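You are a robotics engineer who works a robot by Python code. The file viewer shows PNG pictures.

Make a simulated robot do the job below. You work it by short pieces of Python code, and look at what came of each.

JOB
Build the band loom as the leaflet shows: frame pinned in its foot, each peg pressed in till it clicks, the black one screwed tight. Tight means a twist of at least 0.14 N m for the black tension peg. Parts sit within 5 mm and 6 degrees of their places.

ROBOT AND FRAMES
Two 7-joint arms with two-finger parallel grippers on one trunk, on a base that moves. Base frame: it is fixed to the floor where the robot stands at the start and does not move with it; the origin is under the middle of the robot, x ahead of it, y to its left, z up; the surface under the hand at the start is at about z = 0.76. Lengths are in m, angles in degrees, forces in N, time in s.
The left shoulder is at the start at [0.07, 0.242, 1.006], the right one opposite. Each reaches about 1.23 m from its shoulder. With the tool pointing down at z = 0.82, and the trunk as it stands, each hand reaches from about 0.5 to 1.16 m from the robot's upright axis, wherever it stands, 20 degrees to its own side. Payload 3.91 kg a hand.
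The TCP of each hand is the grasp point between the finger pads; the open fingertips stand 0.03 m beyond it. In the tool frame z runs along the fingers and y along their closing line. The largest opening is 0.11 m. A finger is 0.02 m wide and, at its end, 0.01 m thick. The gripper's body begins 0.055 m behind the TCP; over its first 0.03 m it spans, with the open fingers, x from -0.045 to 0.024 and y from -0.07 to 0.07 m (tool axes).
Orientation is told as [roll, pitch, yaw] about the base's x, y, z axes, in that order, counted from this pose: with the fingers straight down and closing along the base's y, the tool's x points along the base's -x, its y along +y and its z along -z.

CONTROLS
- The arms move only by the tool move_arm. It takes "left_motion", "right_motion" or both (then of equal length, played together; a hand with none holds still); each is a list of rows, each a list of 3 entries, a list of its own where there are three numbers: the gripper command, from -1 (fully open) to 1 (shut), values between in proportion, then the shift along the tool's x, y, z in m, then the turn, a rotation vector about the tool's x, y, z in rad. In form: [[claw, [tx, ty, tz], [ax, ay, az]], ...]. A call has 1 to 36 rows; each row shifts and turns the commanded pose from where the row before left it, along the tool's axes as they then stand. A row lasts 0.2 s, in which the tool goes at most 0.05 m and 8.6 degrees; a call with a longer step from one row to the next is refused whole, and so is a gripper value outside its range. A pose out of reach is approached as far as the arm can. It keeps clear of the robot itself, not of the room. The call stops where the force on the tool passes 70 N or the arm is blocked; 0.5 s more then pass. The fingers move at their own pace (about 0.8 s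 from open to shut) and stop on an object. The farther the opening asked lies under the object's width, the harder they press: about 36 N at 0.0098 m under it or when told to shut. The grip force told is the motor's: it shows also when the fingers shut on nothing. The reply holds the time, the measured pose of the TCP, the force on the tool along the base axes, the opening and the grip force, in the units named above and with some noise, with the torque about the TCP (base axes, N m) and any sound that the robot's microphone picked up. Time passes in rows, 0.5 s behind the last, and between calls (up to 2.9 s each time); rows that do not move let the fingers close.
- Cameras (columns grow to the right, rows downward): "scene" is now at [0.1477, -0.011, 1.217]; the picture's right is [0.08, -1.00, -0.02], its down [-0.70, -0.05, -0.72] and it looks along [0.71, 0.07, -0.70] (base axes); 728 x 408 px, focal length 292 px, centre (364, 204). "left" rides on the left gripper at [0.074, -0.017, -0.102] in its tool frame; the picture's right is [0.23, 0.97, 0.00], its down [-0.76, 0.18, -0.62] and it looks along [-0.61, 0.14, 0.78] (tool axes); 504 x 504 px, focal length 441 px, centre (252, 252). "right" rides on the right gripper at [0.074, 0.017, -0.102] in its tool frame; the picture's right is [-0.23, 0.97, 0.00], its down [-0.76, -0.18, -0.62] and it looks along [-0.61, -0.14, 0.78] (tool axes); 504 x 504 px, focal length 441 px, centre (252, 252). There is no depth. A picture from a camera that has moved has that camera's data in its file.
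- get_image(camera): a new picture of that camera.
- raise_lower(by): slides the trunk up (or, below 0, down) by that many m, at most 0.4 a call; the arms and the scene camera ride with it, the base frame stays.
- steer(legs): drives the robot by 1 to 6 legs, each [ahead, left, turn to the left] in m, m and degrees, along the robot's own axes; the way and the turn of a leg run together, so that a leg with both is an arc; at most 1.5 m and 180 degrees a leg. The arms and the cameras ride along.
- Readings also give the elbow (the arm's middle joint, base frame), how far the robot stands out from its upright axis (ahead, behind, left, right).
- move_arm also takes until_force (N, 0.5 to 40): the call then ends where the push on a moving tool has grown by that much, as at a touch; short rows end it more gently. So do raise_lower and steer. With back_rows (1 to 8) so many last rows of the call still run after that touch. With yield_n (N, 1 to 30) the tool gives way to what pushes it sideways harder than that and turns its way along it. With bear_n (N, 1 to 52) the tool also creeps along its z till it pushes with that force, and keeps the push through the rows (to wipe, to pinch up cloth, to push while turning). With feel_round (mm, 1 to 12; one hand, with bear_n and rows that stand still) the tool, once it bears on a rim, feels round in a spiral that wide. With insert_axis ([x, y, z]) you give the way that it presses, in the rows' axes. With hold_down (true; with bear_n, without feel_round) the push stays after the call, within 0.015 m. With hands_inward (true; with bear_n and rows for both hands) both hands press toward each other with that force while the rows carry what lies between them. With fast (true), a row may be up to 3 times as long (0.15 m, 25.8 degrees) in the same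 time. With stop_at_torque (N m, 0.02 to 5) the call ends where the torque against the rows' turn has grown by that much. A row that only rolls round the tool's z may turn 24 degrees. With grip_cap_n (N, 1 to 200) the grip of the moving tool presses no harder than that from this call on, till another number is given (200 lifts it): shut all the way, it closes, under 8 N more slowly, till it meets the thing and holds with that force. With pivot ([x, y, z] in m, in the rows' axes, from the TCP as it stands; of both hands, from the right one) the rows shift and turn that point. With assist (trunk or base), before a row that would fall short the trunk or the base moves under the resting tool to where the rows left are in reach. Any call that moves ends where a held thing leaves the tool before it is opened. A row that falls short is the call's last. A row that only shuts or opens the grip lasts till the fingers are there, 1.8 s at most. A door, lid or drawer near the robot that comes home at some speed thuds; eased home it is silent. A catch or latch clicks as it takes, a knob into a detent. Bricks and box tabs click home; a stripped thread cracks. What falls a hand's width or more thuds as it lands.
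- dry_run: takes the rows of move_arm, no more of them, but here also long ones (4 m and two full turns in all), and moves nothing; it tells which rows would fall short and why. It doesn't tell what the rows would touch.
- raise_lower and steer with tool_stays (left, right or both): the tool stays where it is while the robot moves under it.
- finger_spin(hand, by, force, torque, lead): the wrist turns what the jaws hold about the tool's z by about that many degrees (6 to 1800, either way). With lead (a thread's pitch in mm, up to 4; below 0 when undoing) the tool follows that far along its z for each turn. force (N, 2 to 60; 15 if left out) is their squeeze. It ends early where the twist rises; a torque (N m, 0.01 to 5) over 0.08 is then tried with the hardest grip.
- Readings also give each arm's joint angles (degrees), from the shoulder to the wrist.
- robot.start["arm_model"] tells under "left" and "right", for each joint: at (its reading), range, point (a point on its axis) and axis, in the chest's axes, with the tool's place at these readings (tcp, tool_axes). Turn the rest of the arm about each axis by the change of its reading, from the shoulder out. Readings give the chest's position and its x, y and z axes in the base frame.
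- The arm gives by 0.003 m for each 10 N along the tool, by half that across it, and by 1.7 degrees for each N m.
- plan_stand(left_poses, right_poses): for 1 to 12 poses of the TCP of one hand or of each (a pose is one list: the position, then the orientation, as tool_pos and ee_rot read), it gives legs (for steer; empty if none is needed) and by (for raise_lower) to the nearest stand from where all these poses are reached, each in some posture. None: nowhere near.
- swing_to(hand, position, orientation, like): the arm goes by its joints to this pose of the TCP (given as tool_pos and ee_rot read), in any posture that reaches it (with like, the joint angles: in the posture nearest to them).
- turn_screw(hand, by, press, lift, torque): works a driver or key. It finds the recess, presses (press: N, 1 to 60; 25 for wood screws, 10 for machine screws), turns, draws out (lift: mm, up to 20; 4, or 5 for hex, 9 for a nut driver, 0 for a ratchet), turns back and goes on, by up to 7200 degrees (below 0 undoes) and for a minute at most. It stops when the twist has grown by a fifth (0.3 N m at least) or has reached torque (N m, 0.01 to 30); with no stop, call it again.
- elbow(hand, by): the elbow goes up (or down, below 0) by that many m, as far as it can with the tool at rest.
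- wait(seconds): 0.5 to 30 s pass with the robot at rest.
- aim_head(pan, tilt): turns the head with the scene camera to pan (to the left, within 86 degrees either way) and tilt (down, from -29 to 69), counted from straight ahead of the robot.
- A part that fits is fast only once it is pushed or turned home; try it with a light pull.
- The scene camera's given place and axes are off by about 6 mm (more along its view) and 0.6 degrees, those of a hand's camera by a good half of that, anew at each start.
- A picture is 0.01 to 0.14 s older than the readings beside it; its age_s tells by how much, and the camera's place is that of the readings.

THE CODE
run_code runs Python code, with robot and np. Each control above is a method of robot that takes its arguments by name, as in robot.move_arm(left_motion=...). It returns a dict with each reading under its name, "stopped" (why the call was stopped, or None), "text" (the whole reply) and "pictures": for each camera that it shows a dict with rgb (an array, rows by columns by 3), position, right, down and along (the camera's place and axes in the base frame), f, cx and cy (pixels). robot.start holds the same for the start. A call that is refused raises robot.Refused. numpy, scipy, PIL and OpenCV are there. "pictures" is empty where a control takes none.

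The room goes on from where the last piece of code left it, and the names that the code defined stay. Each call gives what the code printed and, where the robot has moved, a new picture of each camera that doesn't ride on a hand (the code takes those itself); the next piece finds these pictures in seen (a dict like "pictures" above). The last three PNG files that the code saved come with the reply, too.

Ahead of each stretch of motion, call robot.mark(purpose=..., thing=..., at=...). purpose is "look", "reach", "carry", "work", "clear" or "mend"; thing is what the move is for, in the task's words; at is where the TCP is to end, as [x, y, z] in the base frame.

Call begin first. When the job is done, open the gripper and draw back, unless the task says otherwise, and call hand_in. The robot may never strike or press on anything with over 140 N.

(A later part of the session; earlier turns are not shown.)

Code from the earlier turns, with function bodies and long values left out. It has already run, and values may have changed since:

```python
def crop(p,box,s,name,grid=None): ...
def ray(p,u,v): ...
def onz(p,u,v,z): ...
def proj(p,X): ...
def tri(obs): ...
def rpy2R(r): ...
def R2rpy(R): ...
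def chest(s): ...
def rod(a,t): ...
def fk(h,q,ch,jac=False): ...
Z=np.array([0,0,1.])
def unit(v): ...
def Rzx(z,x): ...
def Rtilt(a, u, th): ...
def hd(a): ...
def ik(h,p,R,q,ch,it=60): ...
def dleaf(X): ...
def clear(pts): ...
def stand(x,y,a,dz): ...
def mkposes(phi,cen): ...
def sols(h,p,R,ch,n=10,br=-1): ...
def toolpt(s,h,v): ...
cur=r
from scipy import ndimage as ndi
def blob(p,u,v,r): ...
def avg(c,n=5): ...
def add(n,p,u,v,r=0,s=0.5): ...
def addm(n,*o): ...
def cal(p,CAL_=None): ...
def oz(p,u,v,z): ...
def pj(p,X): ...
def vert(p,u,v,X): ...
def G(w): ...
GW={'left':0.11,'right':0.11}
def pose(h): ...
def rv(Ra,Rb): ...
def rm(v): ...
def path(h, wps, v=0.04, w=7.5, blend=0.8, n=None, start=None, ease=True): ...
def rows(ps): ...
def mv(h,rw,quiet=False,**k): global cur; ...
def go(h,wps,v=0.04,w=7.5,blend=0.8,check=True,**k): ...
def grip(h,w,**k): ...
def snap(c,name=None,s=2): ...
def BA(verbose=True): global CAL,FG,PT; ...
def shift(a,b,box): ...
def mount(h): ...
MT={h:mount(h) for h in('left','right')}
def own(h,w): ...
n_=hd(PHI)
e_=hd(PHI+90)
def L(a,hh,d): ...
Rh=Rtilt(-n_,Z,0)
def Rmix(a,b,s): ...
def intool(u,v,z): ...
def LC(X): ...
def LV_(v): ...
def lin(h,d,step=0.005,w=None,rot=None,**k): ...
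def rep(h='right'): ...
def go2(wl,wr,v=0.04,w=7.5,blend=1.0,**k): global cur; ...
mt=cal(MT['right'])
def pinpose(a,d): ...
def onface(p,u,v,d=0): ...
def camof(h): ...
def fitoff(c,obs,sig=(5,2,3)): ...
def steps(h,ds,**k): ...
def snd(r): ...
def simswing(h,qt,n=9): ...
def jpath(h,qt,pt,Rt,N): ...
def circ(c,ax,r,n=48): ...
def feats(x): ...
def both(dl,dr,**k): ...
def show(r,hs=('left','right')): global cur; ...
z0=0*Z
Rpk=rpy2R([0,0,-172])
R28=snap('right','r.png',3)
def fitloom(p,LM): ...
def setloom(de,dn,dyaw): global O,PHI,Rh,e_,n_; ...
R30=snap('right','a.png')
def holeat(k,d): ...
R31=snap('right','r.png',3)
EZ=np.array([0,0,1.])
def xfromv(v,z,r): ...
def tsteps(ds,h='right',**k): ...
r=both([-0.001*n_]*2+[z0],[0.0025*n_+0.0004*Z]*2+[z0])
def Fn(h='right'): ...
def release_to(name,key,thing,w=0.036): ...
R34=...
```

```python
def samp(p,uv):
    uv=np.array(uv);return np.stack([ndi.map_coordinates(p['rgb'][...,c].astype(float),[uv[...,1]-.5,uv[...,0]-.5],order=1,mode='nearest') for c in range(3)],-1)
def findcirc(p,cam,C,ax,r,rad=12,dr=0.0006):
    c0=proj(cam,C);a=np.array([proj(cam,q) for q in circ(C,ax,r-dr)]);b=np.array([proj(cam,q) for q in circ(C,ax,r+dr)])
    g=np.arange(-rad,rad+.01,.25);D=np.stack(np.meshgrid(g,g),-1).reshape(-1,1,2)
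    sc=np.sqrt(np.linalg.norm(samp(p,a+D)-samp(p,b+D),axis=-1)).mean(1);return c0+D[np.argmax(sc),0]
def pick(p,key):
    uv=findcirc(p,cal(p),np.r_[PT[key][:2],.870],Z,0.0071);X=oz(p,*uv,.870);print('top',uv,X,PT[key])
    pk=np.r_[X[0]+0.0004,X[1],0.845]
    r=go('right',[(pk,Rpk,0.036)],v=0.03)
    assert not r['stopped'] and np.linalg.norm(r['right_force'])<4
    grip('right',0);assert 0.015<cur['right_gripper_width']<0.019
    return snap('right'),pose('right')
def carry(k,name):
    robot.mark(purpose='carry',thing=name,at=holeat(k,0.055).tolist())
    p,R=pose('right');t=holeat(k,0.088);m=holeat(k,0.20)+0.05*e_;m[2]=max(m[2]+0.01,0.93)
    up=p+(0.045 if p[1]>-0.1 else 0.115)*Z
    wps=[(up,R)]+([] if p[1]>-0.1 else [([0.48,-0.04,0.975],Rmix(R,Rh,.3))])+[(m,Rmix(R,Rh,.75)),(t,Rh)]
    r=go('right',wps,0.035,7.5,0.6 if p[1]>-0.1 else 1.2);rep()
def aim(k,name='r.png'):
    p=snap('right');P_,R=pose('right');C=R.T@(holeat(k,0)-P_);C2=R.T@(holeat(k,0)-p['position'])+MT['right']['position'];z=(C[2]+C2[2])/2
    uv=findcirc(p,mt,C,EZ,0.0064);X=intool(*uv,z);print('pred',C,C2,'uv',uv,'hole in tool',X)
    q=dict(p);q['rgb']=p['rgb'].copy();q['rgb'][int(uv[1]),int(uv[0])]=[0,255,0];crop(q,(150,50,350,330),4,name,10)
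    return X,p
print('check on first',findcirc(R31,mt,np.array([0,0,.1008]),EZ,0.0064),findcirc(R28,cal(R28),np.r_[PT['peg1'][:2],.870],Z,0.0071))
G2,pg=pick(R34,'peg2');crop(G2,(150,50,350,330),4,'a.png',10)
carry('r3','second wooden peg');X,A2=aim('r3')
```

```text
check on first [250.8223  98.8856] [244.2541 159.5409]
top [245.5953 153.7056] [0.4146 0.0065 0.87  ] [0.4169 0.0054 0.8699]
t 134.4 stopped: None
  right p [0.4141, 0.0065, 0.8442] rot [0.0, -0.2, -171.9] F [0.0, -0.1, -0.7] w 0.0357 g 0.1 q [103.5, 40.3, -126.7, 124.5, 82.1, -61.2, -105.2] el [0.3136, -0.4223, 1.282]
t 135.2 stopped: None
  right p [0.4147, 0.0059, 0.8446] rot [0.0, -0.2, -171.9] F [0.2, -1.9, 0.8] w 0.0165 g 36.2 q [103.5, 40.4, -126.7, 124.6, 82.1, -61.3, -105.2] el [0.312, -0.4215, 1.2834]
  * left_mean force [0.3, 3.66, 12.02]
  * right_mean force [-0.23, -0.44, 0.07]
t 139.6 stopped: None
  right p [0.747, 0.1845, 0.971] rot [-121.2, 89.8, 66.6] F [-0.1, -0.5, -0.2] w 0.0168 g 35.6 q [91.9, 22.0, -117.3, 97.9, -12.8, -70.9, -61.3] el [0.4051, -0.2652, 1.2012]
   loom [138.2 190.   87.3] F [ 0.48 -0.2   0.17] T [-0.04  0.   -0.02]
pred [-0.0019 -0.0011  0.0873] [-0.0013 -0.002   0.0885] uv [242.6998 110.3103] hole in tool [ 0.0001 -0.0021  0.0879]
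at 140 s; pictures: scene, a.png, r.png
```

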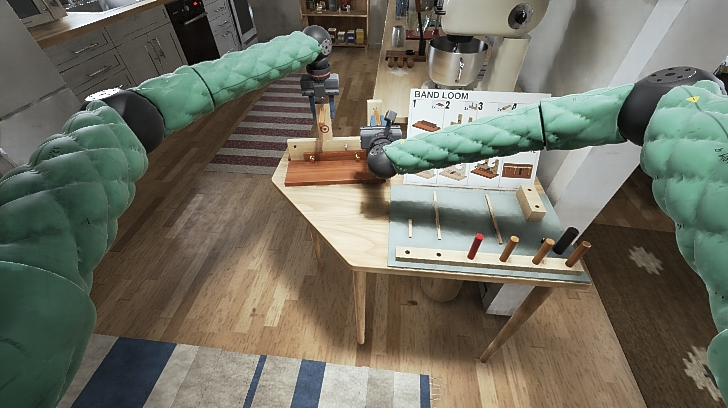

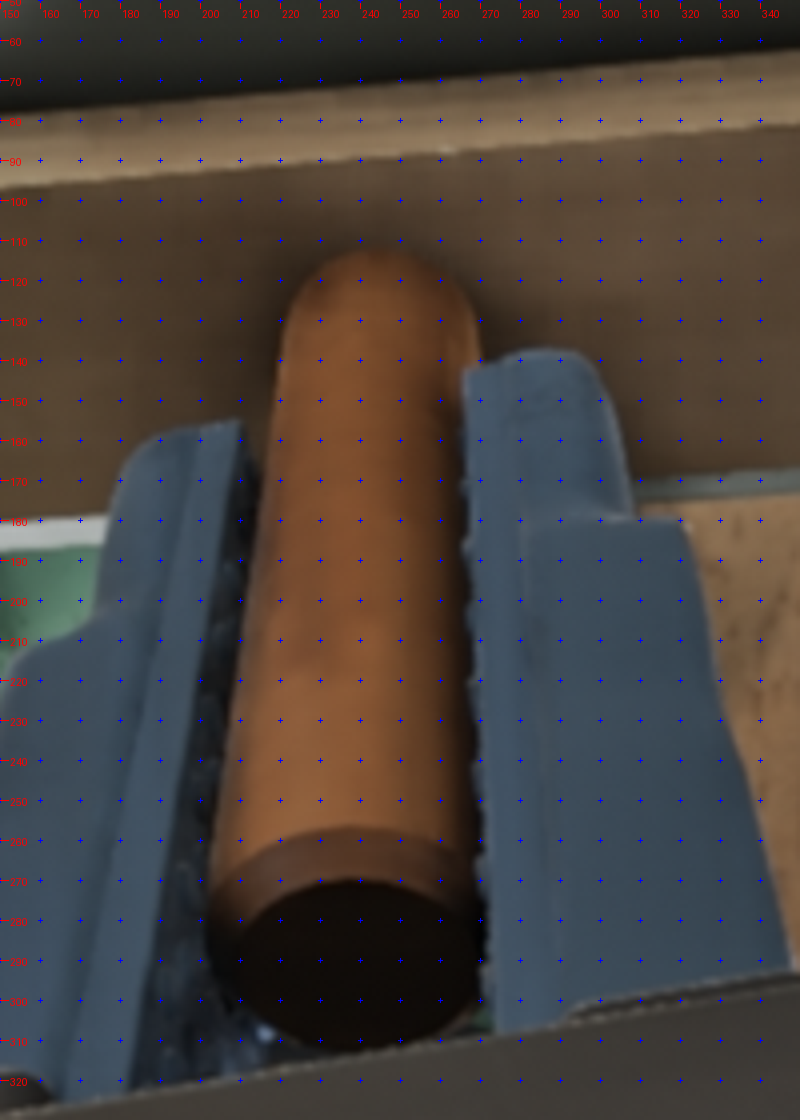

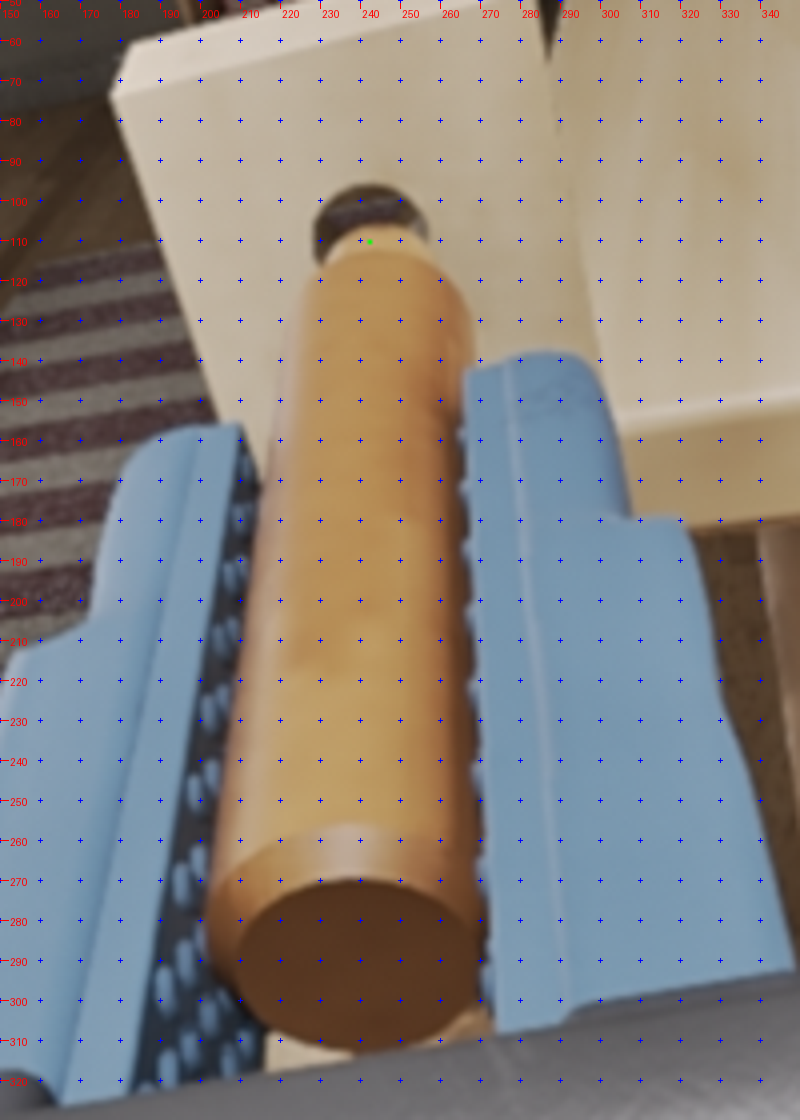

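```python
zs1=0.0535
c=(intool(171.5,98.5,zs1)+intool(295.3,69.3,zs1))/2;xs1=c[0]-0.0214;print('first peg seated at',xs1,c[1],'from silhouette',xfromv(121,zs1,0.0085))
XB=xs1*1000-xfromv(121,zs1,0.0085)
def insert(k,X,vs,dz,name):
    zs=zs1+dz;xp=(xfromv(vs,zs,0.0085)+XB)/1000+0.0003;print('peg x',xp)
    robot.mark(purpose='work',thing=name,at=holeat(k,zs).tolist())
    R=pose('right')[1];d=np.array([X[0]-xp,X[1],0]);go_=X[2]-zs-0.0055
    dl=-max(0,(22-cur['left_force'][2]))/2000
    dr=[R@(d/2+[0,0,0.004])]*2;N=int(np.ceil((go_-0.008)/0.0035));dr+=[R@np.array([0,0,(go_-0.008)/N])]*N
    return both([dl/2*Z]*2+[z0]*N,dr,until_force=max(9,-dl*2000+5))
def press(back=0.002,tot=0.0105):
    r=both([back/5*n_]*5,[-tot/5*n_]*5);return 'snap' in r['text']
r=insert('r3',X,112.3,0.0015,'second wooden peg')
if not r['stopped'] and LC(pose('right')[0])[2]<63: ok=press()
A=snap('right','r.png')
```

```text
first peg seated at 0.0009199486324453811 0.0004691163231101119 from silhouette 0.2816177867295323
peg x 0.00392808686874293
t 141.7 stopped: None
   loom [-28.6 186.9 -13.3] F [-2.11 21.7  -2.22] T [-0.15  0.06 -0.14]
   loom [136.4 185.5  61.7] F [-1.1   2.1   4.19] T [0.15 0.02 0.  ]
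t 143.1 stopped: None
  * heard snap
   loom [-28.5 186.8 -13.3] F [-0.35 20.7  -9.64] T [-0.12  0.12  0.  ]
   loom [136.  186.2  54.1] F [-1.63  3.3  10.07] T [ 0.25  0.1  -0.  ]
at 143 s; pictures: scene, r.png
```

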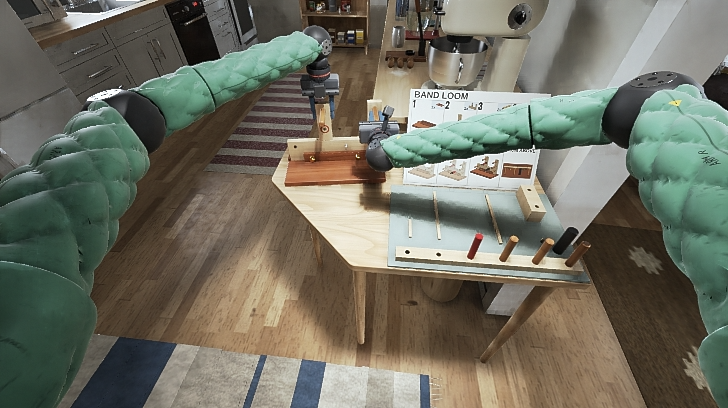

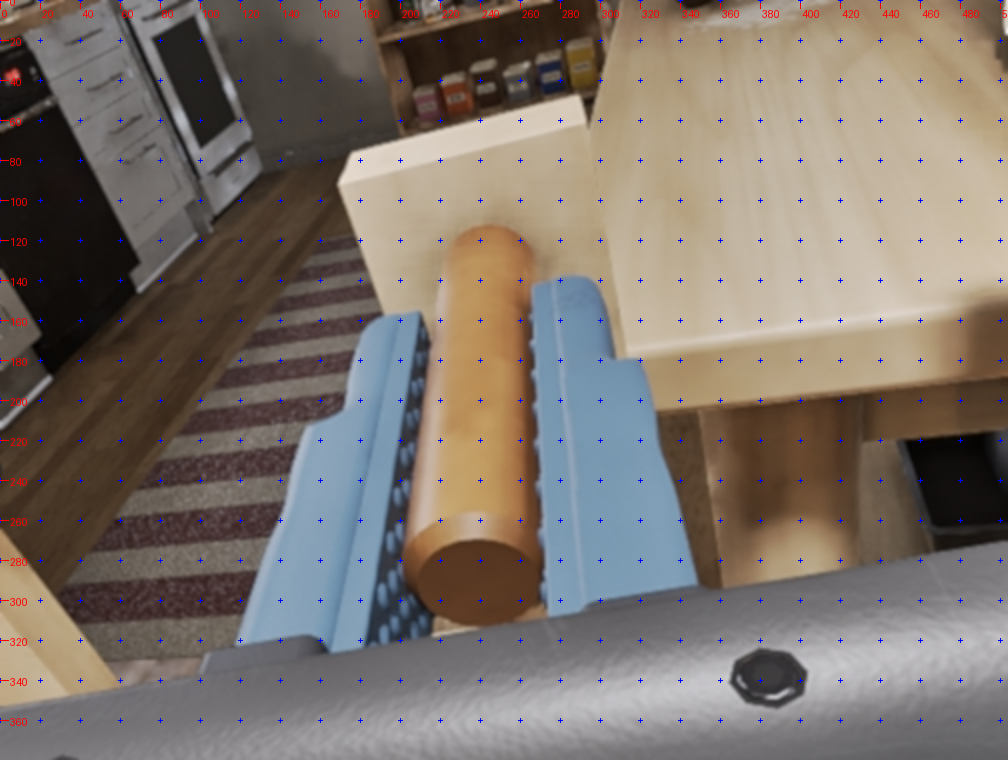

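```python
HP=[((x,y,z),0.0) for x in(-.045,.024) for y in(-.07,-.035,0,.035,.07) for z in(-.055,-.085,-.115)]+[((0,y,z),0.012) for y in(-.025,.025) for z in(.02,0,-.03)]+[((0,0,-.13),.05),((0,0,-.195),.062),((.08,.017,-.108),.027)]
def segd(X,a,b): t=np.clip((X-a)@(b-a)/((b-a)@(b-a)),0,1);return np.linalg.norm(X-a-t*(b-a))
left_in_rack=['peg3','peg4','peg5','peg6','blk'];done=['m','r3']
def clearance(ps,skip=(),held=False):
    obs={k:(PT[k],np.r_[PT[k][:2],.78],.013 if k=='blk' else .009) for k in left_in_rack if k not in skip}
    obs.update({k:(holeat(k,0),holeat(k,.073),.009) for k in done if k not in skip})
    out={}
    for a,b in zip(ps,ps[1:]):
        for s in (0.5,1):
            p=a[0]+(b[0]-a[0])*s;R=Rmix(a[1],b[1],s)
            for v,r_ in HP+([((0,0,.062),.009),((0,0,.04),.009)] if held else []):
                X=p+R@np.array(v)
                for k,(u,w,rr) in obs.items(): out[k]=min(out.get(k,9),segd(X,u,w)-rr-r_)
                out['leaf']=min(out.get('leaf',9),dleaf(X)-r_);out['table']=min(out.get('table',9),X[2]-r_-.766)
    print('clear',{k:round(v*1000) for k,v in out.items()});return min(out.values())
def pulltest(back=0.002):
    n0=LC(pose('right')[0])[2];d=(Fn()+5)/2700
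    both([-back/2*n_]*2+[z0],[d/2*n_]*2+[z0]);return Fn()<-2 and LC(pose('right')[0])[2]-n0<2.2
def release_to(name,k,key,thing,zg=0.845,w=0.036,Rp=None):
    Rp=Rpk if Rp is None else Rp
    p,R=pose('right');pk=np.r_[PT[key][:2],zg]
    a=p+0.078*n_;m=np.array([0.56,0.10 if a[1]<.3 else .2,0.96]);b=np.r_[pk[0]+.02,pk[1]+.04,0.95]
    wps=[(a,R),(m,Rmix(R,Rp,.5)),(b,Rmix(R,Rp,.95),w+.004),(np.r_[pk[:2],0.915],Rp)]
    assert clearance(path('right',wps,blend=0.6),(k,key))>0.006
    robot.mark(purpose='clear',thing=name,at=a.tolist())
    grip('right',w,quiet=True)
    robot.mark(purpose='reach',thing=thing,at=pk.tolist())
    r=go('right',wps,blend=0.6);assert not r['stopped']
    return snap('right')
def carry(k,name,d=0.088):
    robot.mark(purpose='carry',thing=name,at=holeat(k,0.055).tolist())
    p,R=pose('right');t=holeat(k,d);m=holeat(k,0.19)+0.03*e_;m[2]=max(m[2]+0.01,0.88)
    wps=[(p+0.125*Z,R),([0.52,-0.02,0.975],Rmix(R,Rh,.4)),(m,Rmix(R,Rh,.85)),(t,Rh)] if 'peg3' in left_in_rack else [(p+0.06*Z,R),(m+0.02*Z,Rmix(R,Rh,.8)),(t,Rh)]
    if 'peg3' in left_in_rack: wps[:2]=[(p+0.05*Z,R),([0.52,p[1]+0.06,0.95],Rmix(R,Rh,.1))]
    assert clearance(path('right',wps,0.04,7.5,0.8),held=True)>0.006
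    r=go('right',wps,0.04,7.5,0.8);rep()
def vshoulder(p):
    g=p['rgb'].astype(float);c=(g[95:140,242:250,0]-g[95:140,242:250,1]).mean(1);d=np.gradient(ndi.gaussian_filter1d(c,1));return 95.5+np.argmax(d)
print(vshoulder(R30),vshoulder(G2))
assert pulltest()
V=release_to('second wooden peg','r3','peg4','third wooden peg');left_in_rack.remove('peg4')
G3,pg=pick(V,'peg4');crop(G3,(150,50,350,330),4,'a.png',10);print(vshoulder(G3),pg[0][2],G3['position'][2]-.1018)
carry('h1','third wooden peg');X,A3=aim('h1')
```

```text
121.5 112.5
t 143.8 stopped: None
   loom [-28.5 186.9 -12.8] F [-2.5  22.1   3.38] T [-0.07  0.09 -0.04]
   loom [136.5 186.5  54.3] F [-1.12  1.6  -4.2 ] T [ 0.13  0.12 -0.04]
clear {'peg3': 34, 'peg5': 40, 'peg6': 118, 'blk': 132, 'm': 98, 'leaf': 71, 'table': 117}
t 149.8 stopped: None
  right p [0.4083, -0.1512, 0.914] rot [0.4, 0.0, -172.2] F [0.0, -0.7, -0.9] w 0.0385 g 0.1 q [108.6, 62.3, -123.4, 128.2, 85.7, -71.6, -123.7] el [0.1597, -0.5602, 1.2667]
top [249.8795 145.6495] [ 0.4136 -0.1538  0.87  ] [ 0.4147 -0.1549  0.87  ]
t 151.1 stopped: None
  right p [0.4144, -0.1544, 0.845] rot [-0.3, 0.0, -172.2] F [0.1, -0.3, -0.4] w 0.0357 g 0.1 q [101.3, 61.2, -123.7, 125.3, 80.1, -67.2, -123.4] el [0.1744, -0.5526, 1.2343]
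t 151.6 stopped: None
  right p [0.4149, -0.154, 0.8449] rot [-0.3, 0.0, -172.2] F [-0.7, 0.3, -0.5] w 0.0168 g 35.8 q [101.2, 61.2, -123.6, 125.2, 80.2, -67.2, -123.5] el [0.1762, -0.5493, 1.2361]
  * left_mean force [-0.58, 5.36, 21.07]
  * right_mean force [-0.22, 0.05, 0.21]
120.5 0.8449 0.8458
clear {'peg3': 27, 'peg5': 36, 'peg6': 91, 'blk': 106, 'm': 113, 'r3': 157, 'leaf': 151, 'table': 10}
t 157.0 stopped: None
  right p [0.7087, 0.4561, 0.8394] rot [90.1, 89.7, -81.8] F [0.2, -1.3, 0.1] w 0.0167 g 35.6 q [80.7, -7.1, -120.0, 72.0, -9.2, -76.0, -58.9] el [0.4105, 0.004, 1.0925]
   loom [-136.1   58.4   87. ] F [ 1.32  0.1  -0.02] T [-0.01  0.02  0.01]
pred [-0.0014  0.0009  0.087 ] [-0.0008 -0.0005  0.0885] uv [246.6152 107.5476] hole in tool [ 0.0009 -0.0002  0.0878]
at 157 s; pictures: scene, a.png, r.png
```

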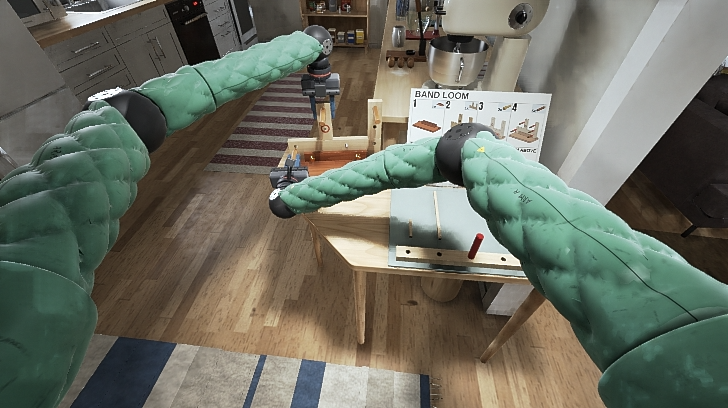

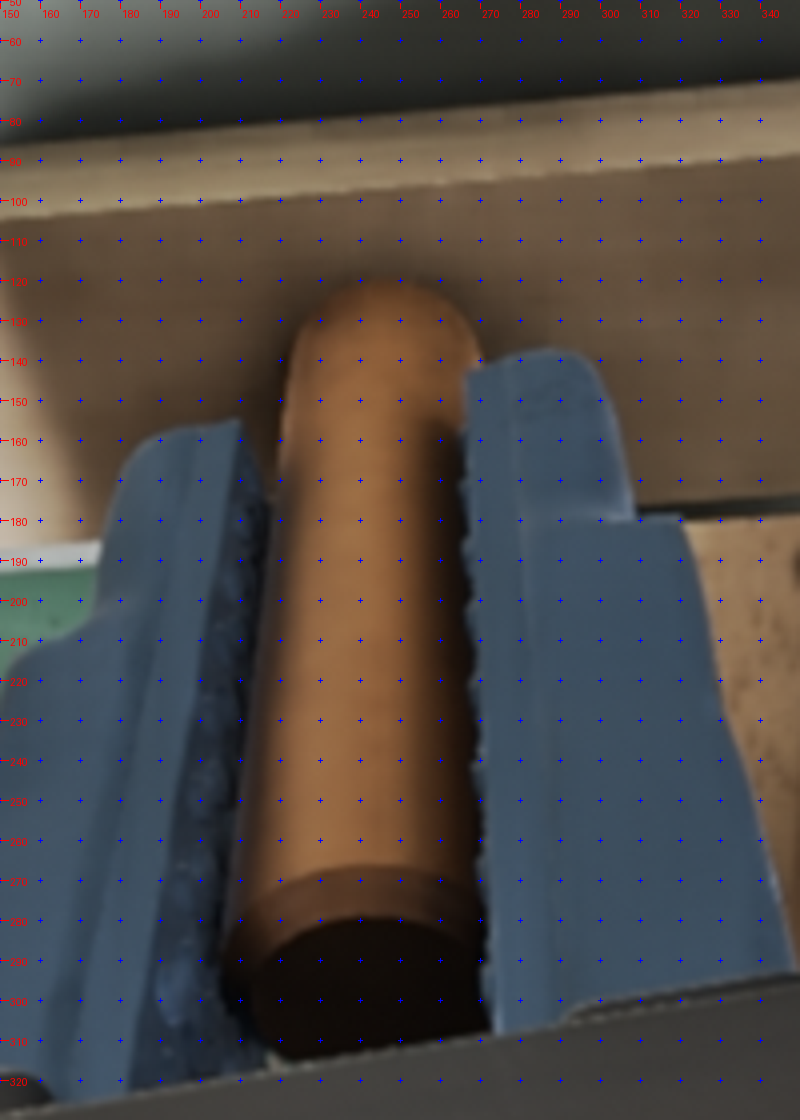

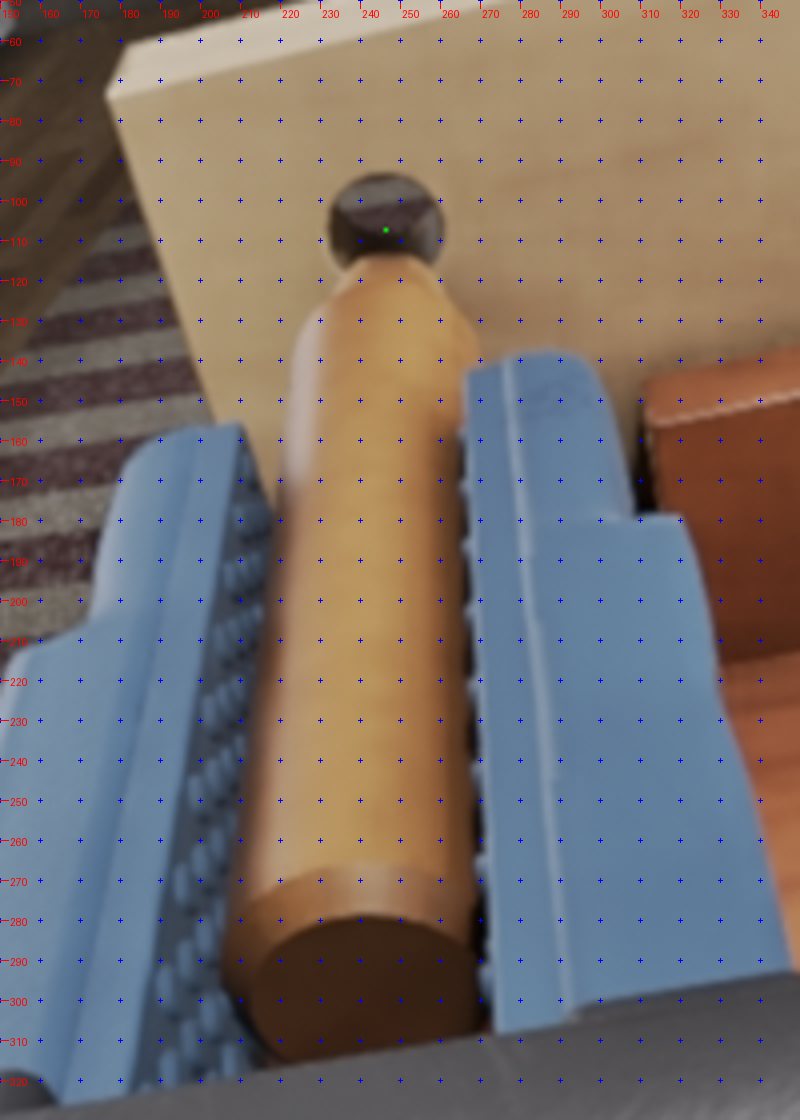

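```python
r=insert('h1',X,120,0.002,'third wooden peg')
ok=False
if not r['stopped'] and LC(pose('right')[0])[2]<63.5: ok=press(0.0005,0.0105)
A=snap('right','r.png');print(ok)
```

```text
peg x 0.0007729194346676604
t 159.1 stopped: None
   loom [-28.6 186.9 -13.2] F [ 1.46 22.2  -0.3 ] T [-0.13  0.17 -0.09]
   loom [-135.3   59.2   61.9] F [-0.34  2.5   3.08] T [ 0.17  0.05 -0.01]
t 160.4 stopped: None
  * heard snap
   loom [-28.8 186.6 -13.3] F [-0.91 21.   -4.98] T [-0.16  0.04 -0.31]
   loom [-135.5   58.2   55. ] F [ 1.75  4.4  11.86] T [ 0.22 -0.06  0.01]
True
at 160 s; pictures: scene, r.png
```

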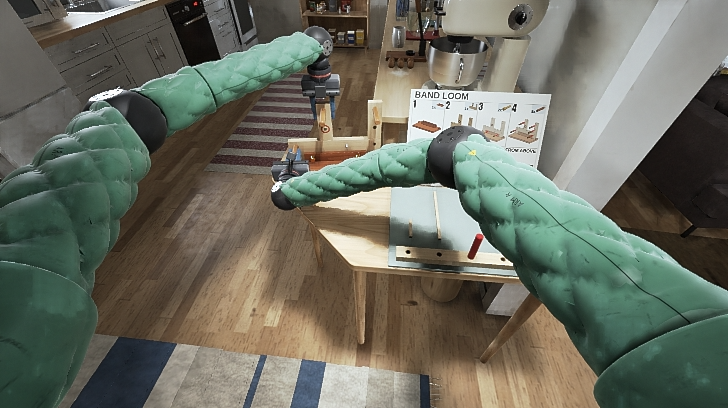

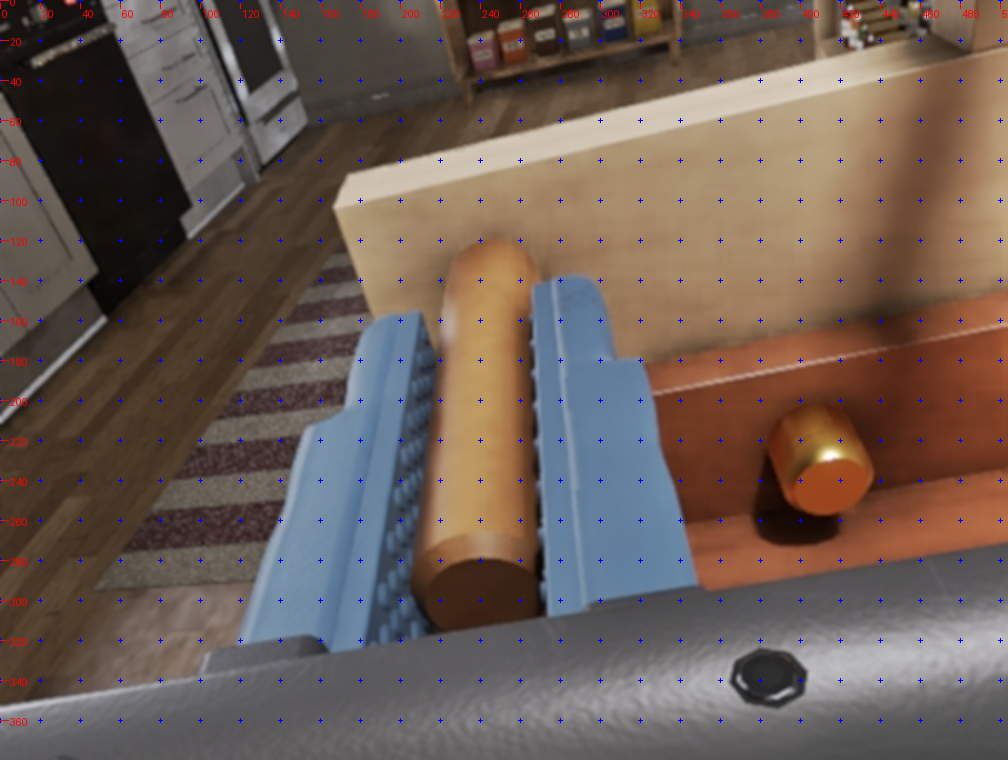

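```python
assert pulltest(0.0005);done.append('h1')
V=release_to('third wooden peg','h1','peg5','fourth wooden peg');left_in_rack.remove('peg5')
G4,pg=pick(V,'peg5');crop(G4,(150,50,350,330),4,'a.png',10);print(vshoulder(G4),pg[0][2],G4['position'][2]-.1018);V5=V;crop(V5,(0,0,504,380),2,'b.png',20)
carry('r1','fourth wooden peg');X,A4=aim('r1')
```

```text
t 161.0 stopped: None
   loom [-28.9 186.6 -13. ] F [-1.23 23.1  -1.29] T [ 0.01 -0.06 -0.08]
   loom [-135.    58.6   55.2] F [-2.21  1.2  -4.35] T [0.09 0.14 0.01]
clear {'peg3': 58, 'peg6': 40, 'blk': 68, 'm': 107, 'r3': 151, 'leaf': 212, 'table': 11}
t 167.8 stopped: None
  right p [0.4074, -0.2347, 0.9108] rot [-0.3, 0.1, -172.7] F [-1.0, 0.0, -0.6] w 0.0386 g 0.0 q [107.3, 71.9, -121.7, 126.4, 84.9, -74.3, -133.7] el [0.081, -0.5943, 1.2374]
top [243.4187 149.1226] [ 0.4118 -0.2332  0.87  ] [ 0.4139 -0.2352  0.8699]
t 169.0 stopped: None
  right p [0.4117, -0.2309, 0.8441] rot [0.0, -0.2, -171.7] F [1.0, 0.0, -0.4] w 0.0356 g 0.0 q [101.6, 69.2, -123.8, 123.6, 80.2, -68.8, -133.2] el [0.1081, -0.586, 1.2224]
t 169.8 stopped: None
  right p [0.4126, -0.2322, 0.8452] rot [0.0, 0.0, -171.7] F [-0.7, -0.1, 0.2] w 0.0165 g 35.4 q [101.6, 69.3, -123.7, 123.8, 79.9, -68.7, -133.1] el [0.1108, -0.5855, 1.2235]
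  * left_mean force [0.25, 5.95, 21.08]
  * right_mean force [-0.02, -0.46, 0.02]
115.5 0.8452 0.8455
clear {'peg3': 85, 'peg6': 38, 'blk': 57, 'm': 151, 'r3': 98, 'h1': 207, 'leaf': 32, 'table': 10}
t 174.5 stopped: None
  right p [0.7463, 0.1866, 0.8372] rot [61.4, 89.8, -110.6] F [-0.1, 0.0, -0.4] w 0.0165 g 35.2 q [75.5, 21.7, -109.6, 89.4, -25.7, -67.7, -63.4] el [0.3844, -0.2611, 1.0561]
   loom [136.   56.2  87.7] F [-0.01 -0.4   0.1 ] T [-0.   -0.01 -0.04]
pred [0.0011 0.0012 0.0877] [0.0007 0.0032 0.0873] uv [246.9852 103.6115] hole in tool [0.0026 0.0004 0.0875]
at 175 s; pictures: scene, a.png, b.png, r.png
```

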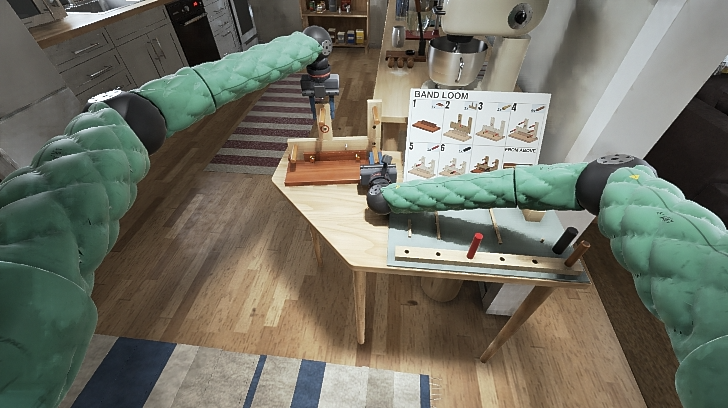

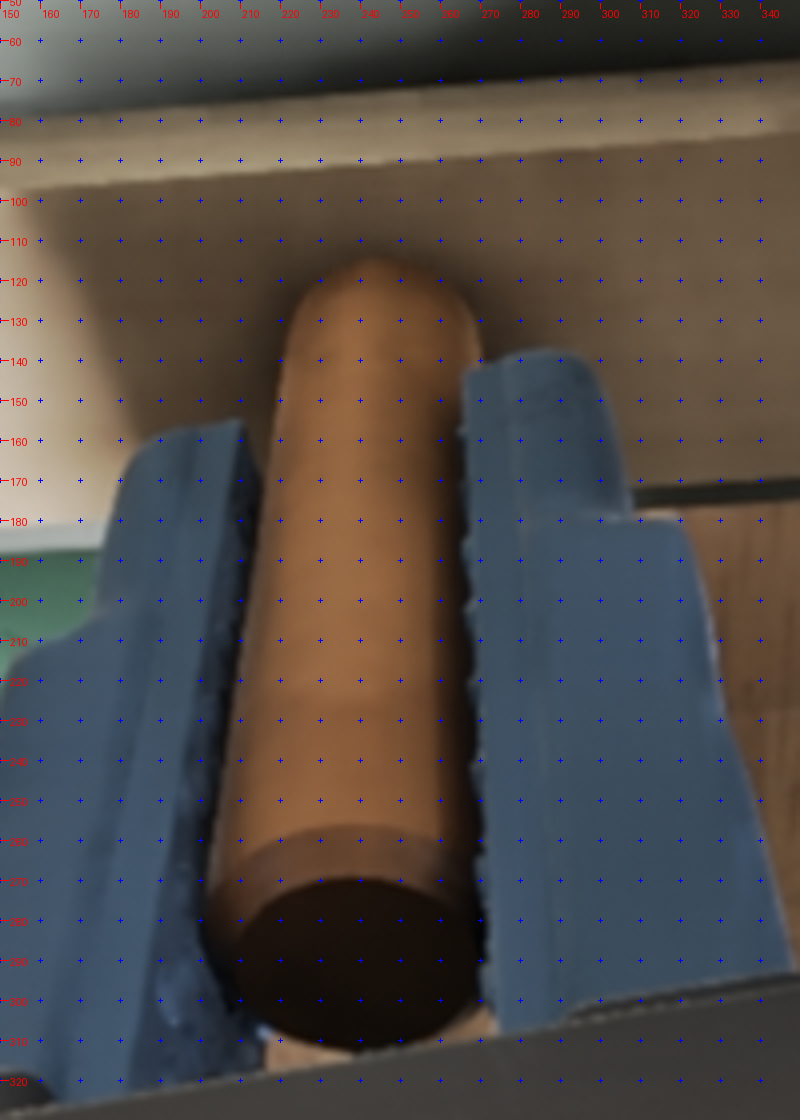

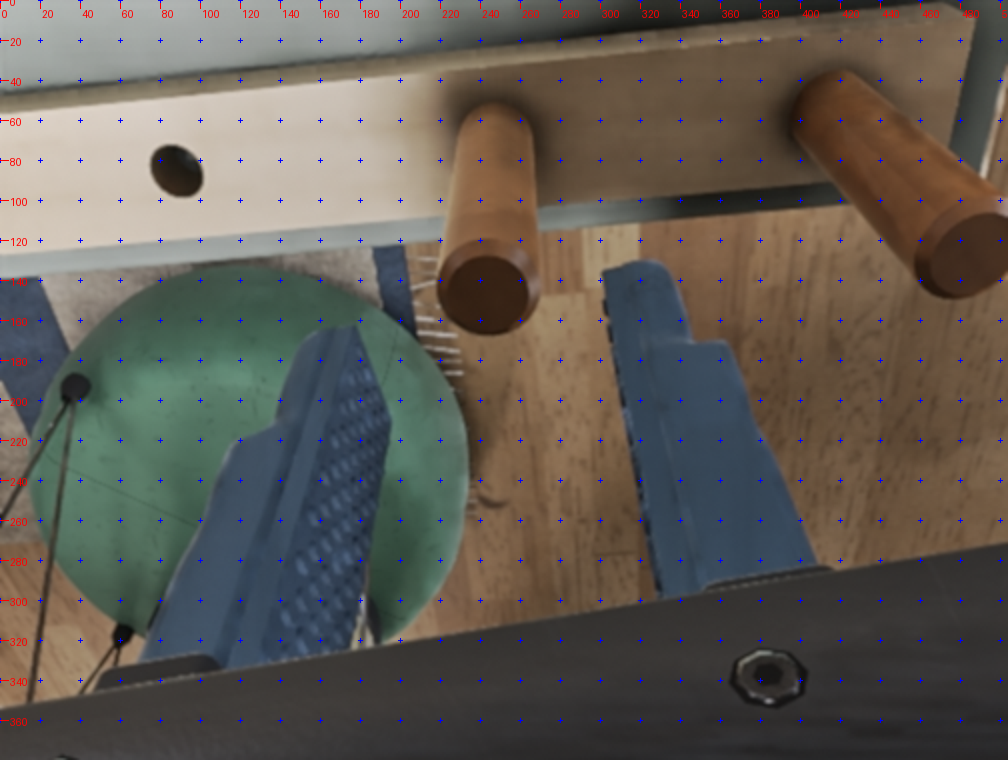

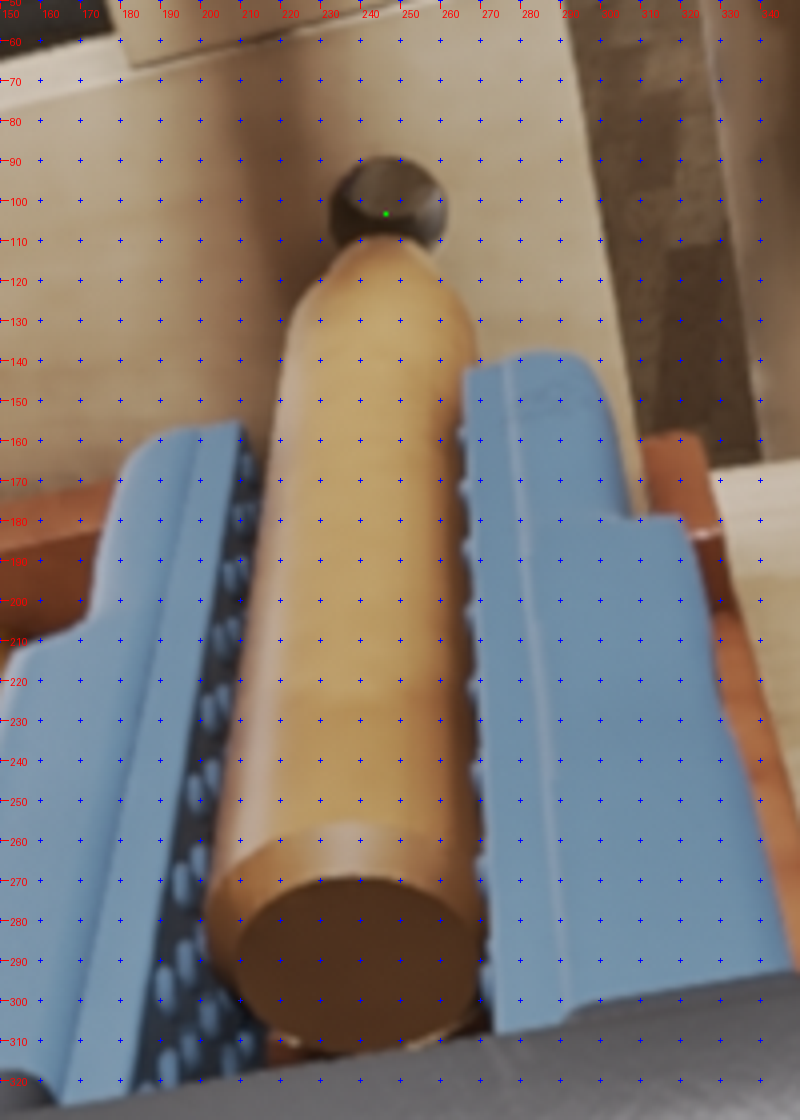

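```python
r=insert('r1',X,115,0.002,'fourth wooden peg')
ok=False
if not r['stopped'] and LC(pose('right')[0])[2]<63.5: ok=press(0.0005,0.0105)
A=snap('right','r.png');print(ok)
```

```text
peg x 0.0027005051942148956
t 176.6 stopped: None
   loom [-28.6 186.5 -13.1] F [-1.39 22.3  -2.32] T [-0.08 -0.08 -0.01]
   loom [137.2  56.6  63.1] F [0.17 1.3  4.47] T [0.14 0.04 0.02]
t 177.9 stopped: None
  * heard snap
   loom [-28.6 186.5 -13.1] F [-0.12 22.   -4.16] T [-0.02  0.14 -0.1 ]
   loom [136.7  56.5  54.3] F [0.98 1.6  9.43] T [ 0.21  0.   -0.02]
True
at 178 s; pictures: scene, r.png
```

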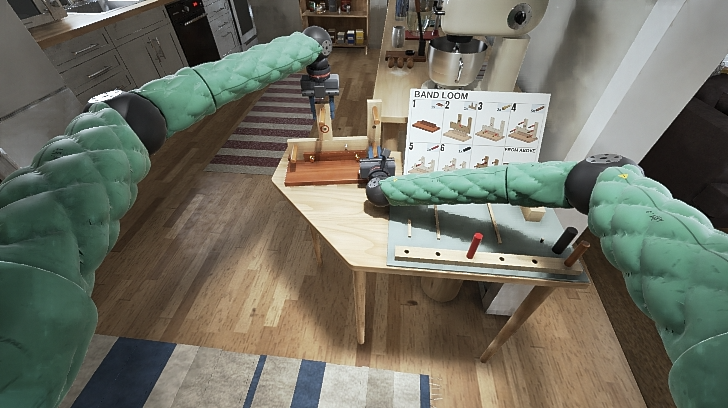

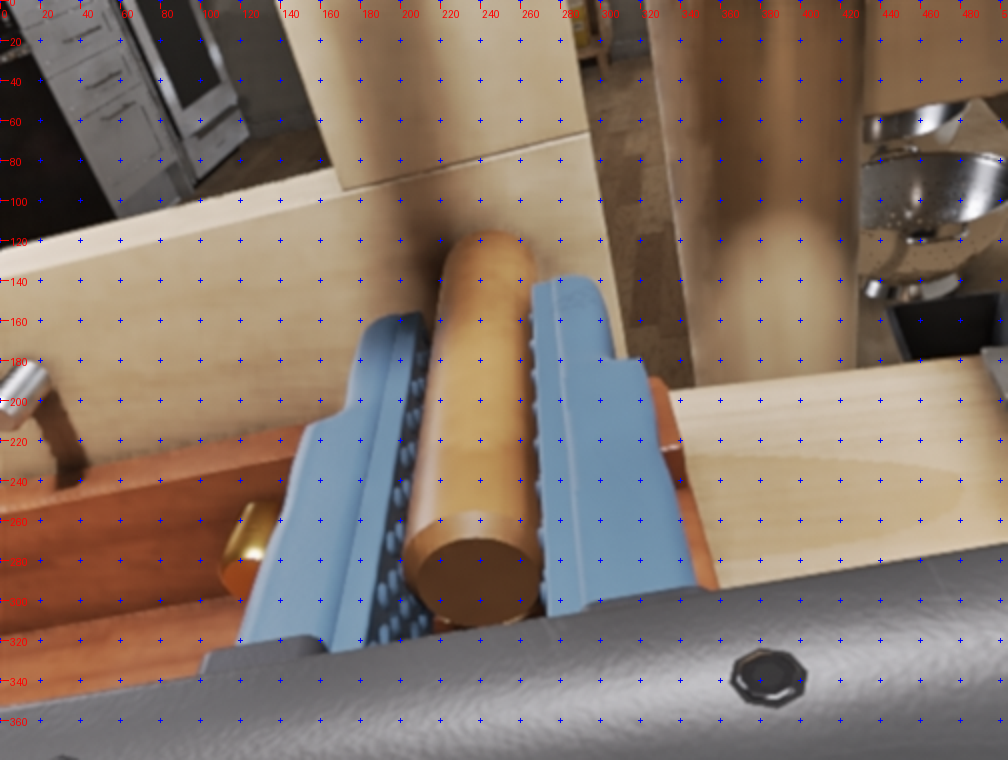

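```python
def carry(k,name,d=0.088,via=None,lift=0.05):
    robot.mark(purpose='carry',thing=name,at=holeat(k,0.055).tolist())
    p,R=pose('right');t=holeat(k,d);m=holeat(k,0.19)+0.02*e_;m[2]=max(m[2]+0.01,0.88)
    wps=[(p+lift*Z,R)]+([] if via is None else [(via,Rmix(R,Rh,.15))])+[(m,Rmix(R,Rh,.85)),(t,Rh)]
    assert clearance(path('right',wps,0.04,7.5,0.8),held=True)>0.006
    r=go('right',wps,0.04,7.5,0.8);rep()
assert pulltest(0.0005);done.append('r1')
V=release_to('fourth wooden peg','r1','peg6','fifth wooden peg');left_in_rack.remove('peg6')
G5,pg=pick(V,'peg6');crop(G5,(150,50,350,330),4,'a.png',10);print(vshoulder(G5),pg[0][2],G5['position'][2]-.1018);V6=V;crop(V6,(0,0,504,380),2,'b.png',20)
carry('r2','fifth wooden peg',via=[0.49,-0.19,0.955],lift=0.06);X,A5=aim('r2')
```

```text
t 178.5 stopped: None
   loom [-28.6 186.5 -12.7] F [ 0.61 22.2  -1.43] T [ 0.08  0.14 -0.04]
   loom [137.   56.7  54.3] F [-2.05  0.6  -3.32] T [0.13 0.14 0.02]
clear {'peg3': 79, 'blk': 49, 'm': 142, 'r3': 77, 'h1': 200, 'leaf': 22, 'table': 9}
t 184.8 stopped: None
  right p [0.4113, -0.3147, 0.9155] rot [-0.4, 0.1, -172.1] F [-0.2, 0.4, 0.3] w 0.039 g 0.1 q [102.6, 79.6, -114.7, 122.4, 85.3, -78.0, -145.2] el [0.0181, -0.6162, 1.2076]
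top [235.7368 159.3238] [ 0.4099 -0.3117  0.87  ] [ 0.4132 -0.3158  0.87  ]
t 186.0 stopped: None
  right p [0.4102, -0.312, 0.8442] rot [0.0, -0.1, -172.0] F [1.2, -0.2, 0.1] w 0.0357 g 0.1 q [96.3, 77.6, -116.3, 120.7, 80.3, -71.9, -143.6] el [0.0394, -0.6164, 1.1969]
t 186.8 stopped: None
  right p [0.4102, -0.3124, 0.8447] rot [-0.1, -0.1, -172.0] F [0.2, 0.2, -0.3] w 0.0166 g 36.0 q [96.3, 77.7, -116.2, 120.7, 80.4, -71.9, -143.7] el [0.0391, -0.6145, 1.1957]
  * left_mean force [0.51, 3.87, 21.22]
  * right_mean force [0.05, 0.23, 0.09]
113.5 0.8447 0.8459
clear {'peg3': 99, 'blk': 32, 'm': 116, 'r3': 48, 'h1': 206, 'r1': 46, 'leaf': 61, 'table': 17}
t 191.7 stopped: None
  right p [0.7458, 0.1855, 0.9002] rot [33.1, 89.5, -138.8] F [0.2, 0.3, -0.9] w 0.0166 g 35.7 q [77.2, 24.2, -104.9, 94.1, -22.3, -66.9, -69.7] el [0.3849, -0.2808, 1.0758]
   loom [137.  119.2  88.4] F [-0.27 -0.9  -0.24] T [ 0.   -0.02 -0.03]
pred [0.0038 0.0004 0.0883] [0.0027 0.0008 0.0888] uv [244.5714  96.2754] hole in tool [0.0056 0.0001 0.0886]
at 192 s; pictures: scene, a.png, b.png, r.png
```

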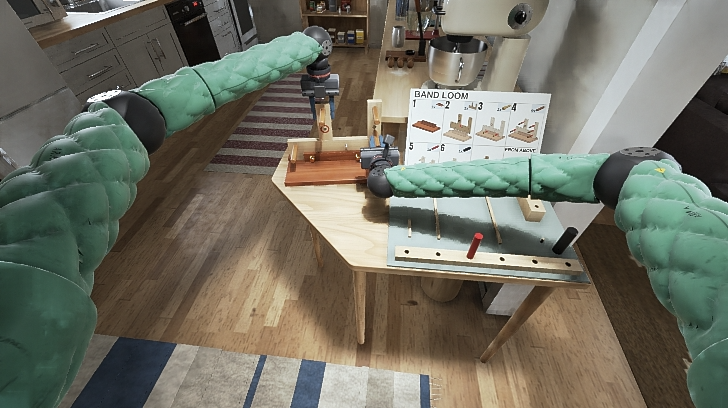

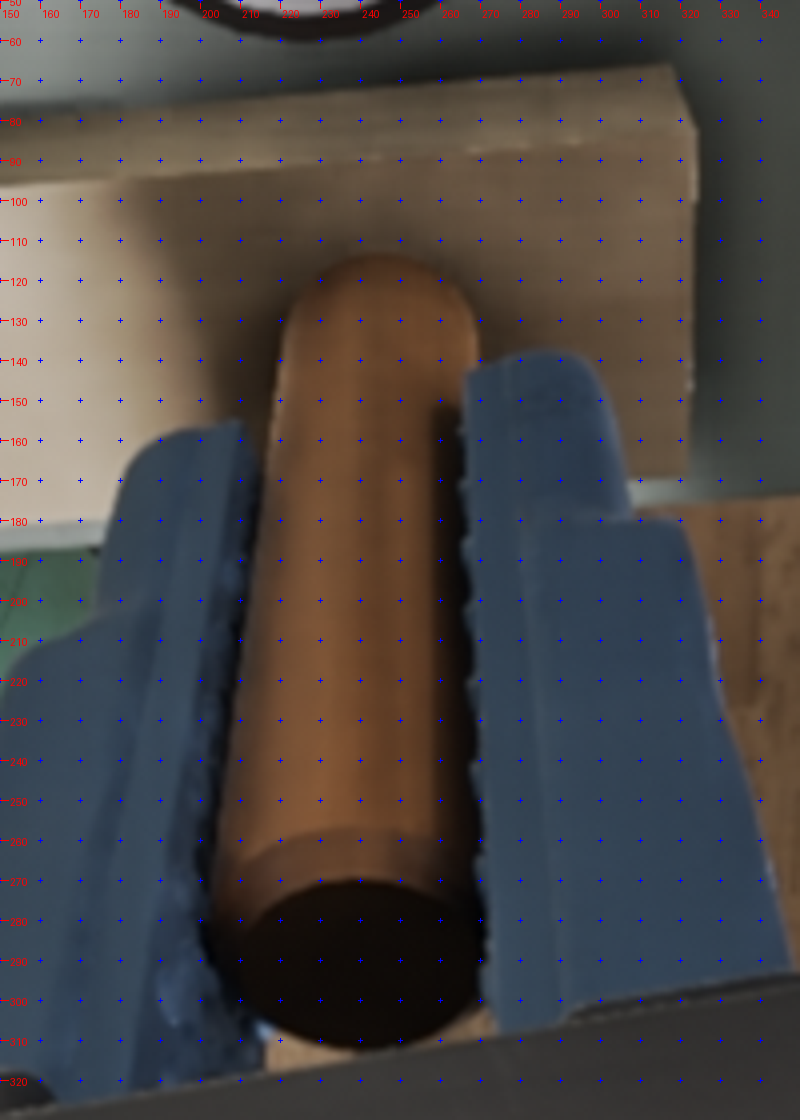

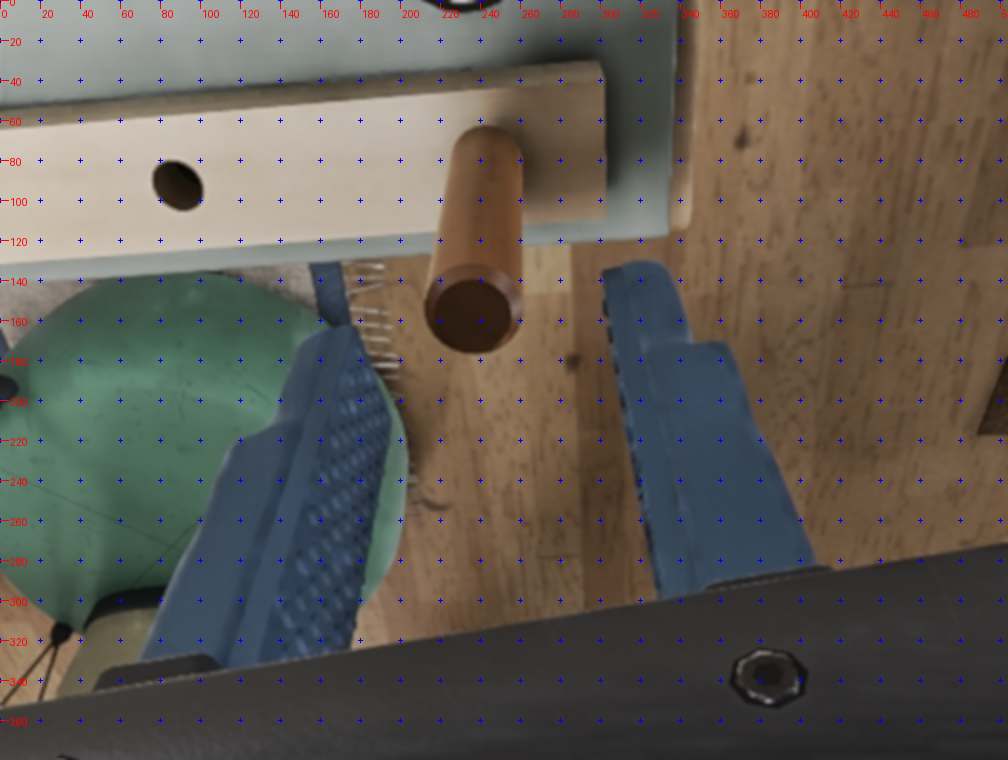

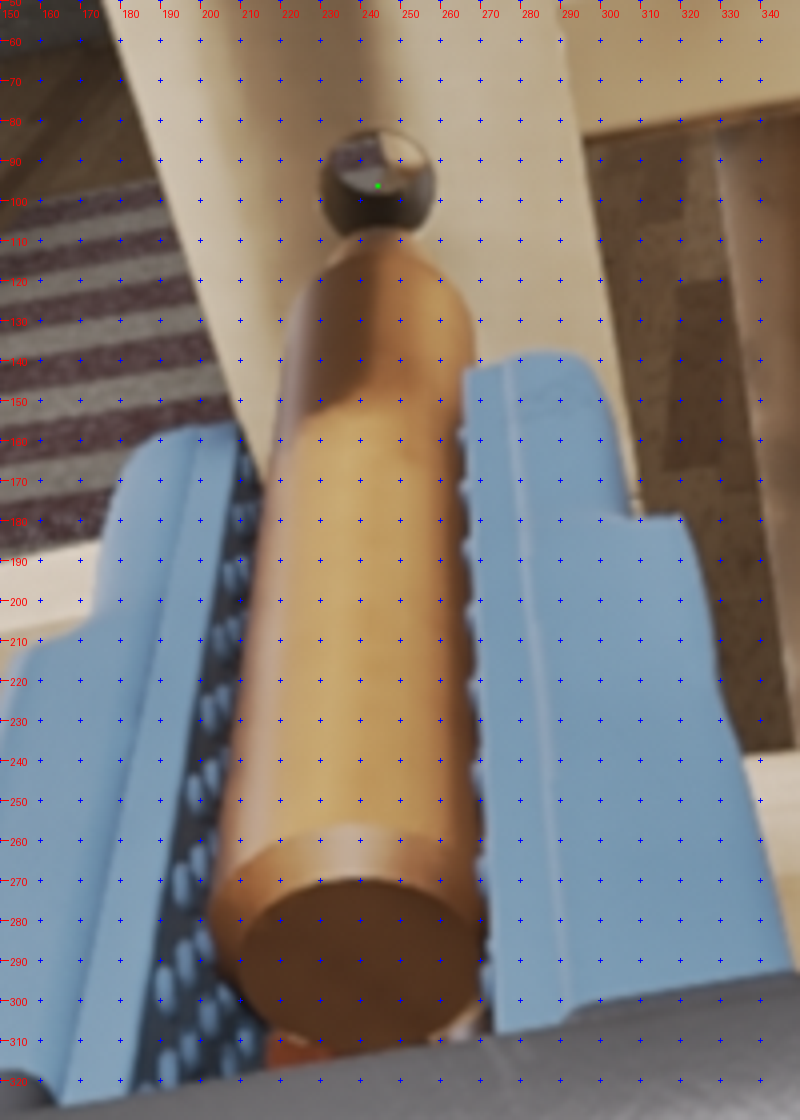

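```python
r=insert('r2',X,113.3,0.0018,'fifth wooden peg')
ok=False
if not r['stopped'] and LC(pose('right')[0])[2]<63.8: ok=press(0.0012,0.0105)
A=snap('right','r.png');print(ok)
```

```text
peg x 0.0034293235133847125
t 193.7 stopped: None
   loom [-27.1 187.  -13.1] F [-0.78 21.4  -2.33] T [-0.1   0.05 -0.03]
   loom [136.6 121.8  61.5] F [1.6  2.3  2.95] T [ 0.22 -0.06 -0.03]
t 195.0 stopped: None
  * heard snap
   loom [-28.1 187.3 -11.8] F [-1.41 20.5  -8.58] T [-0.07  0.09 -0.04]
   loom [136.7 120.8  55.2] F [ 2.99  3.6  13.05] T [ 0.23 -0.14 -0.02]
True
at 195 s; pictures: scene, r.png
```

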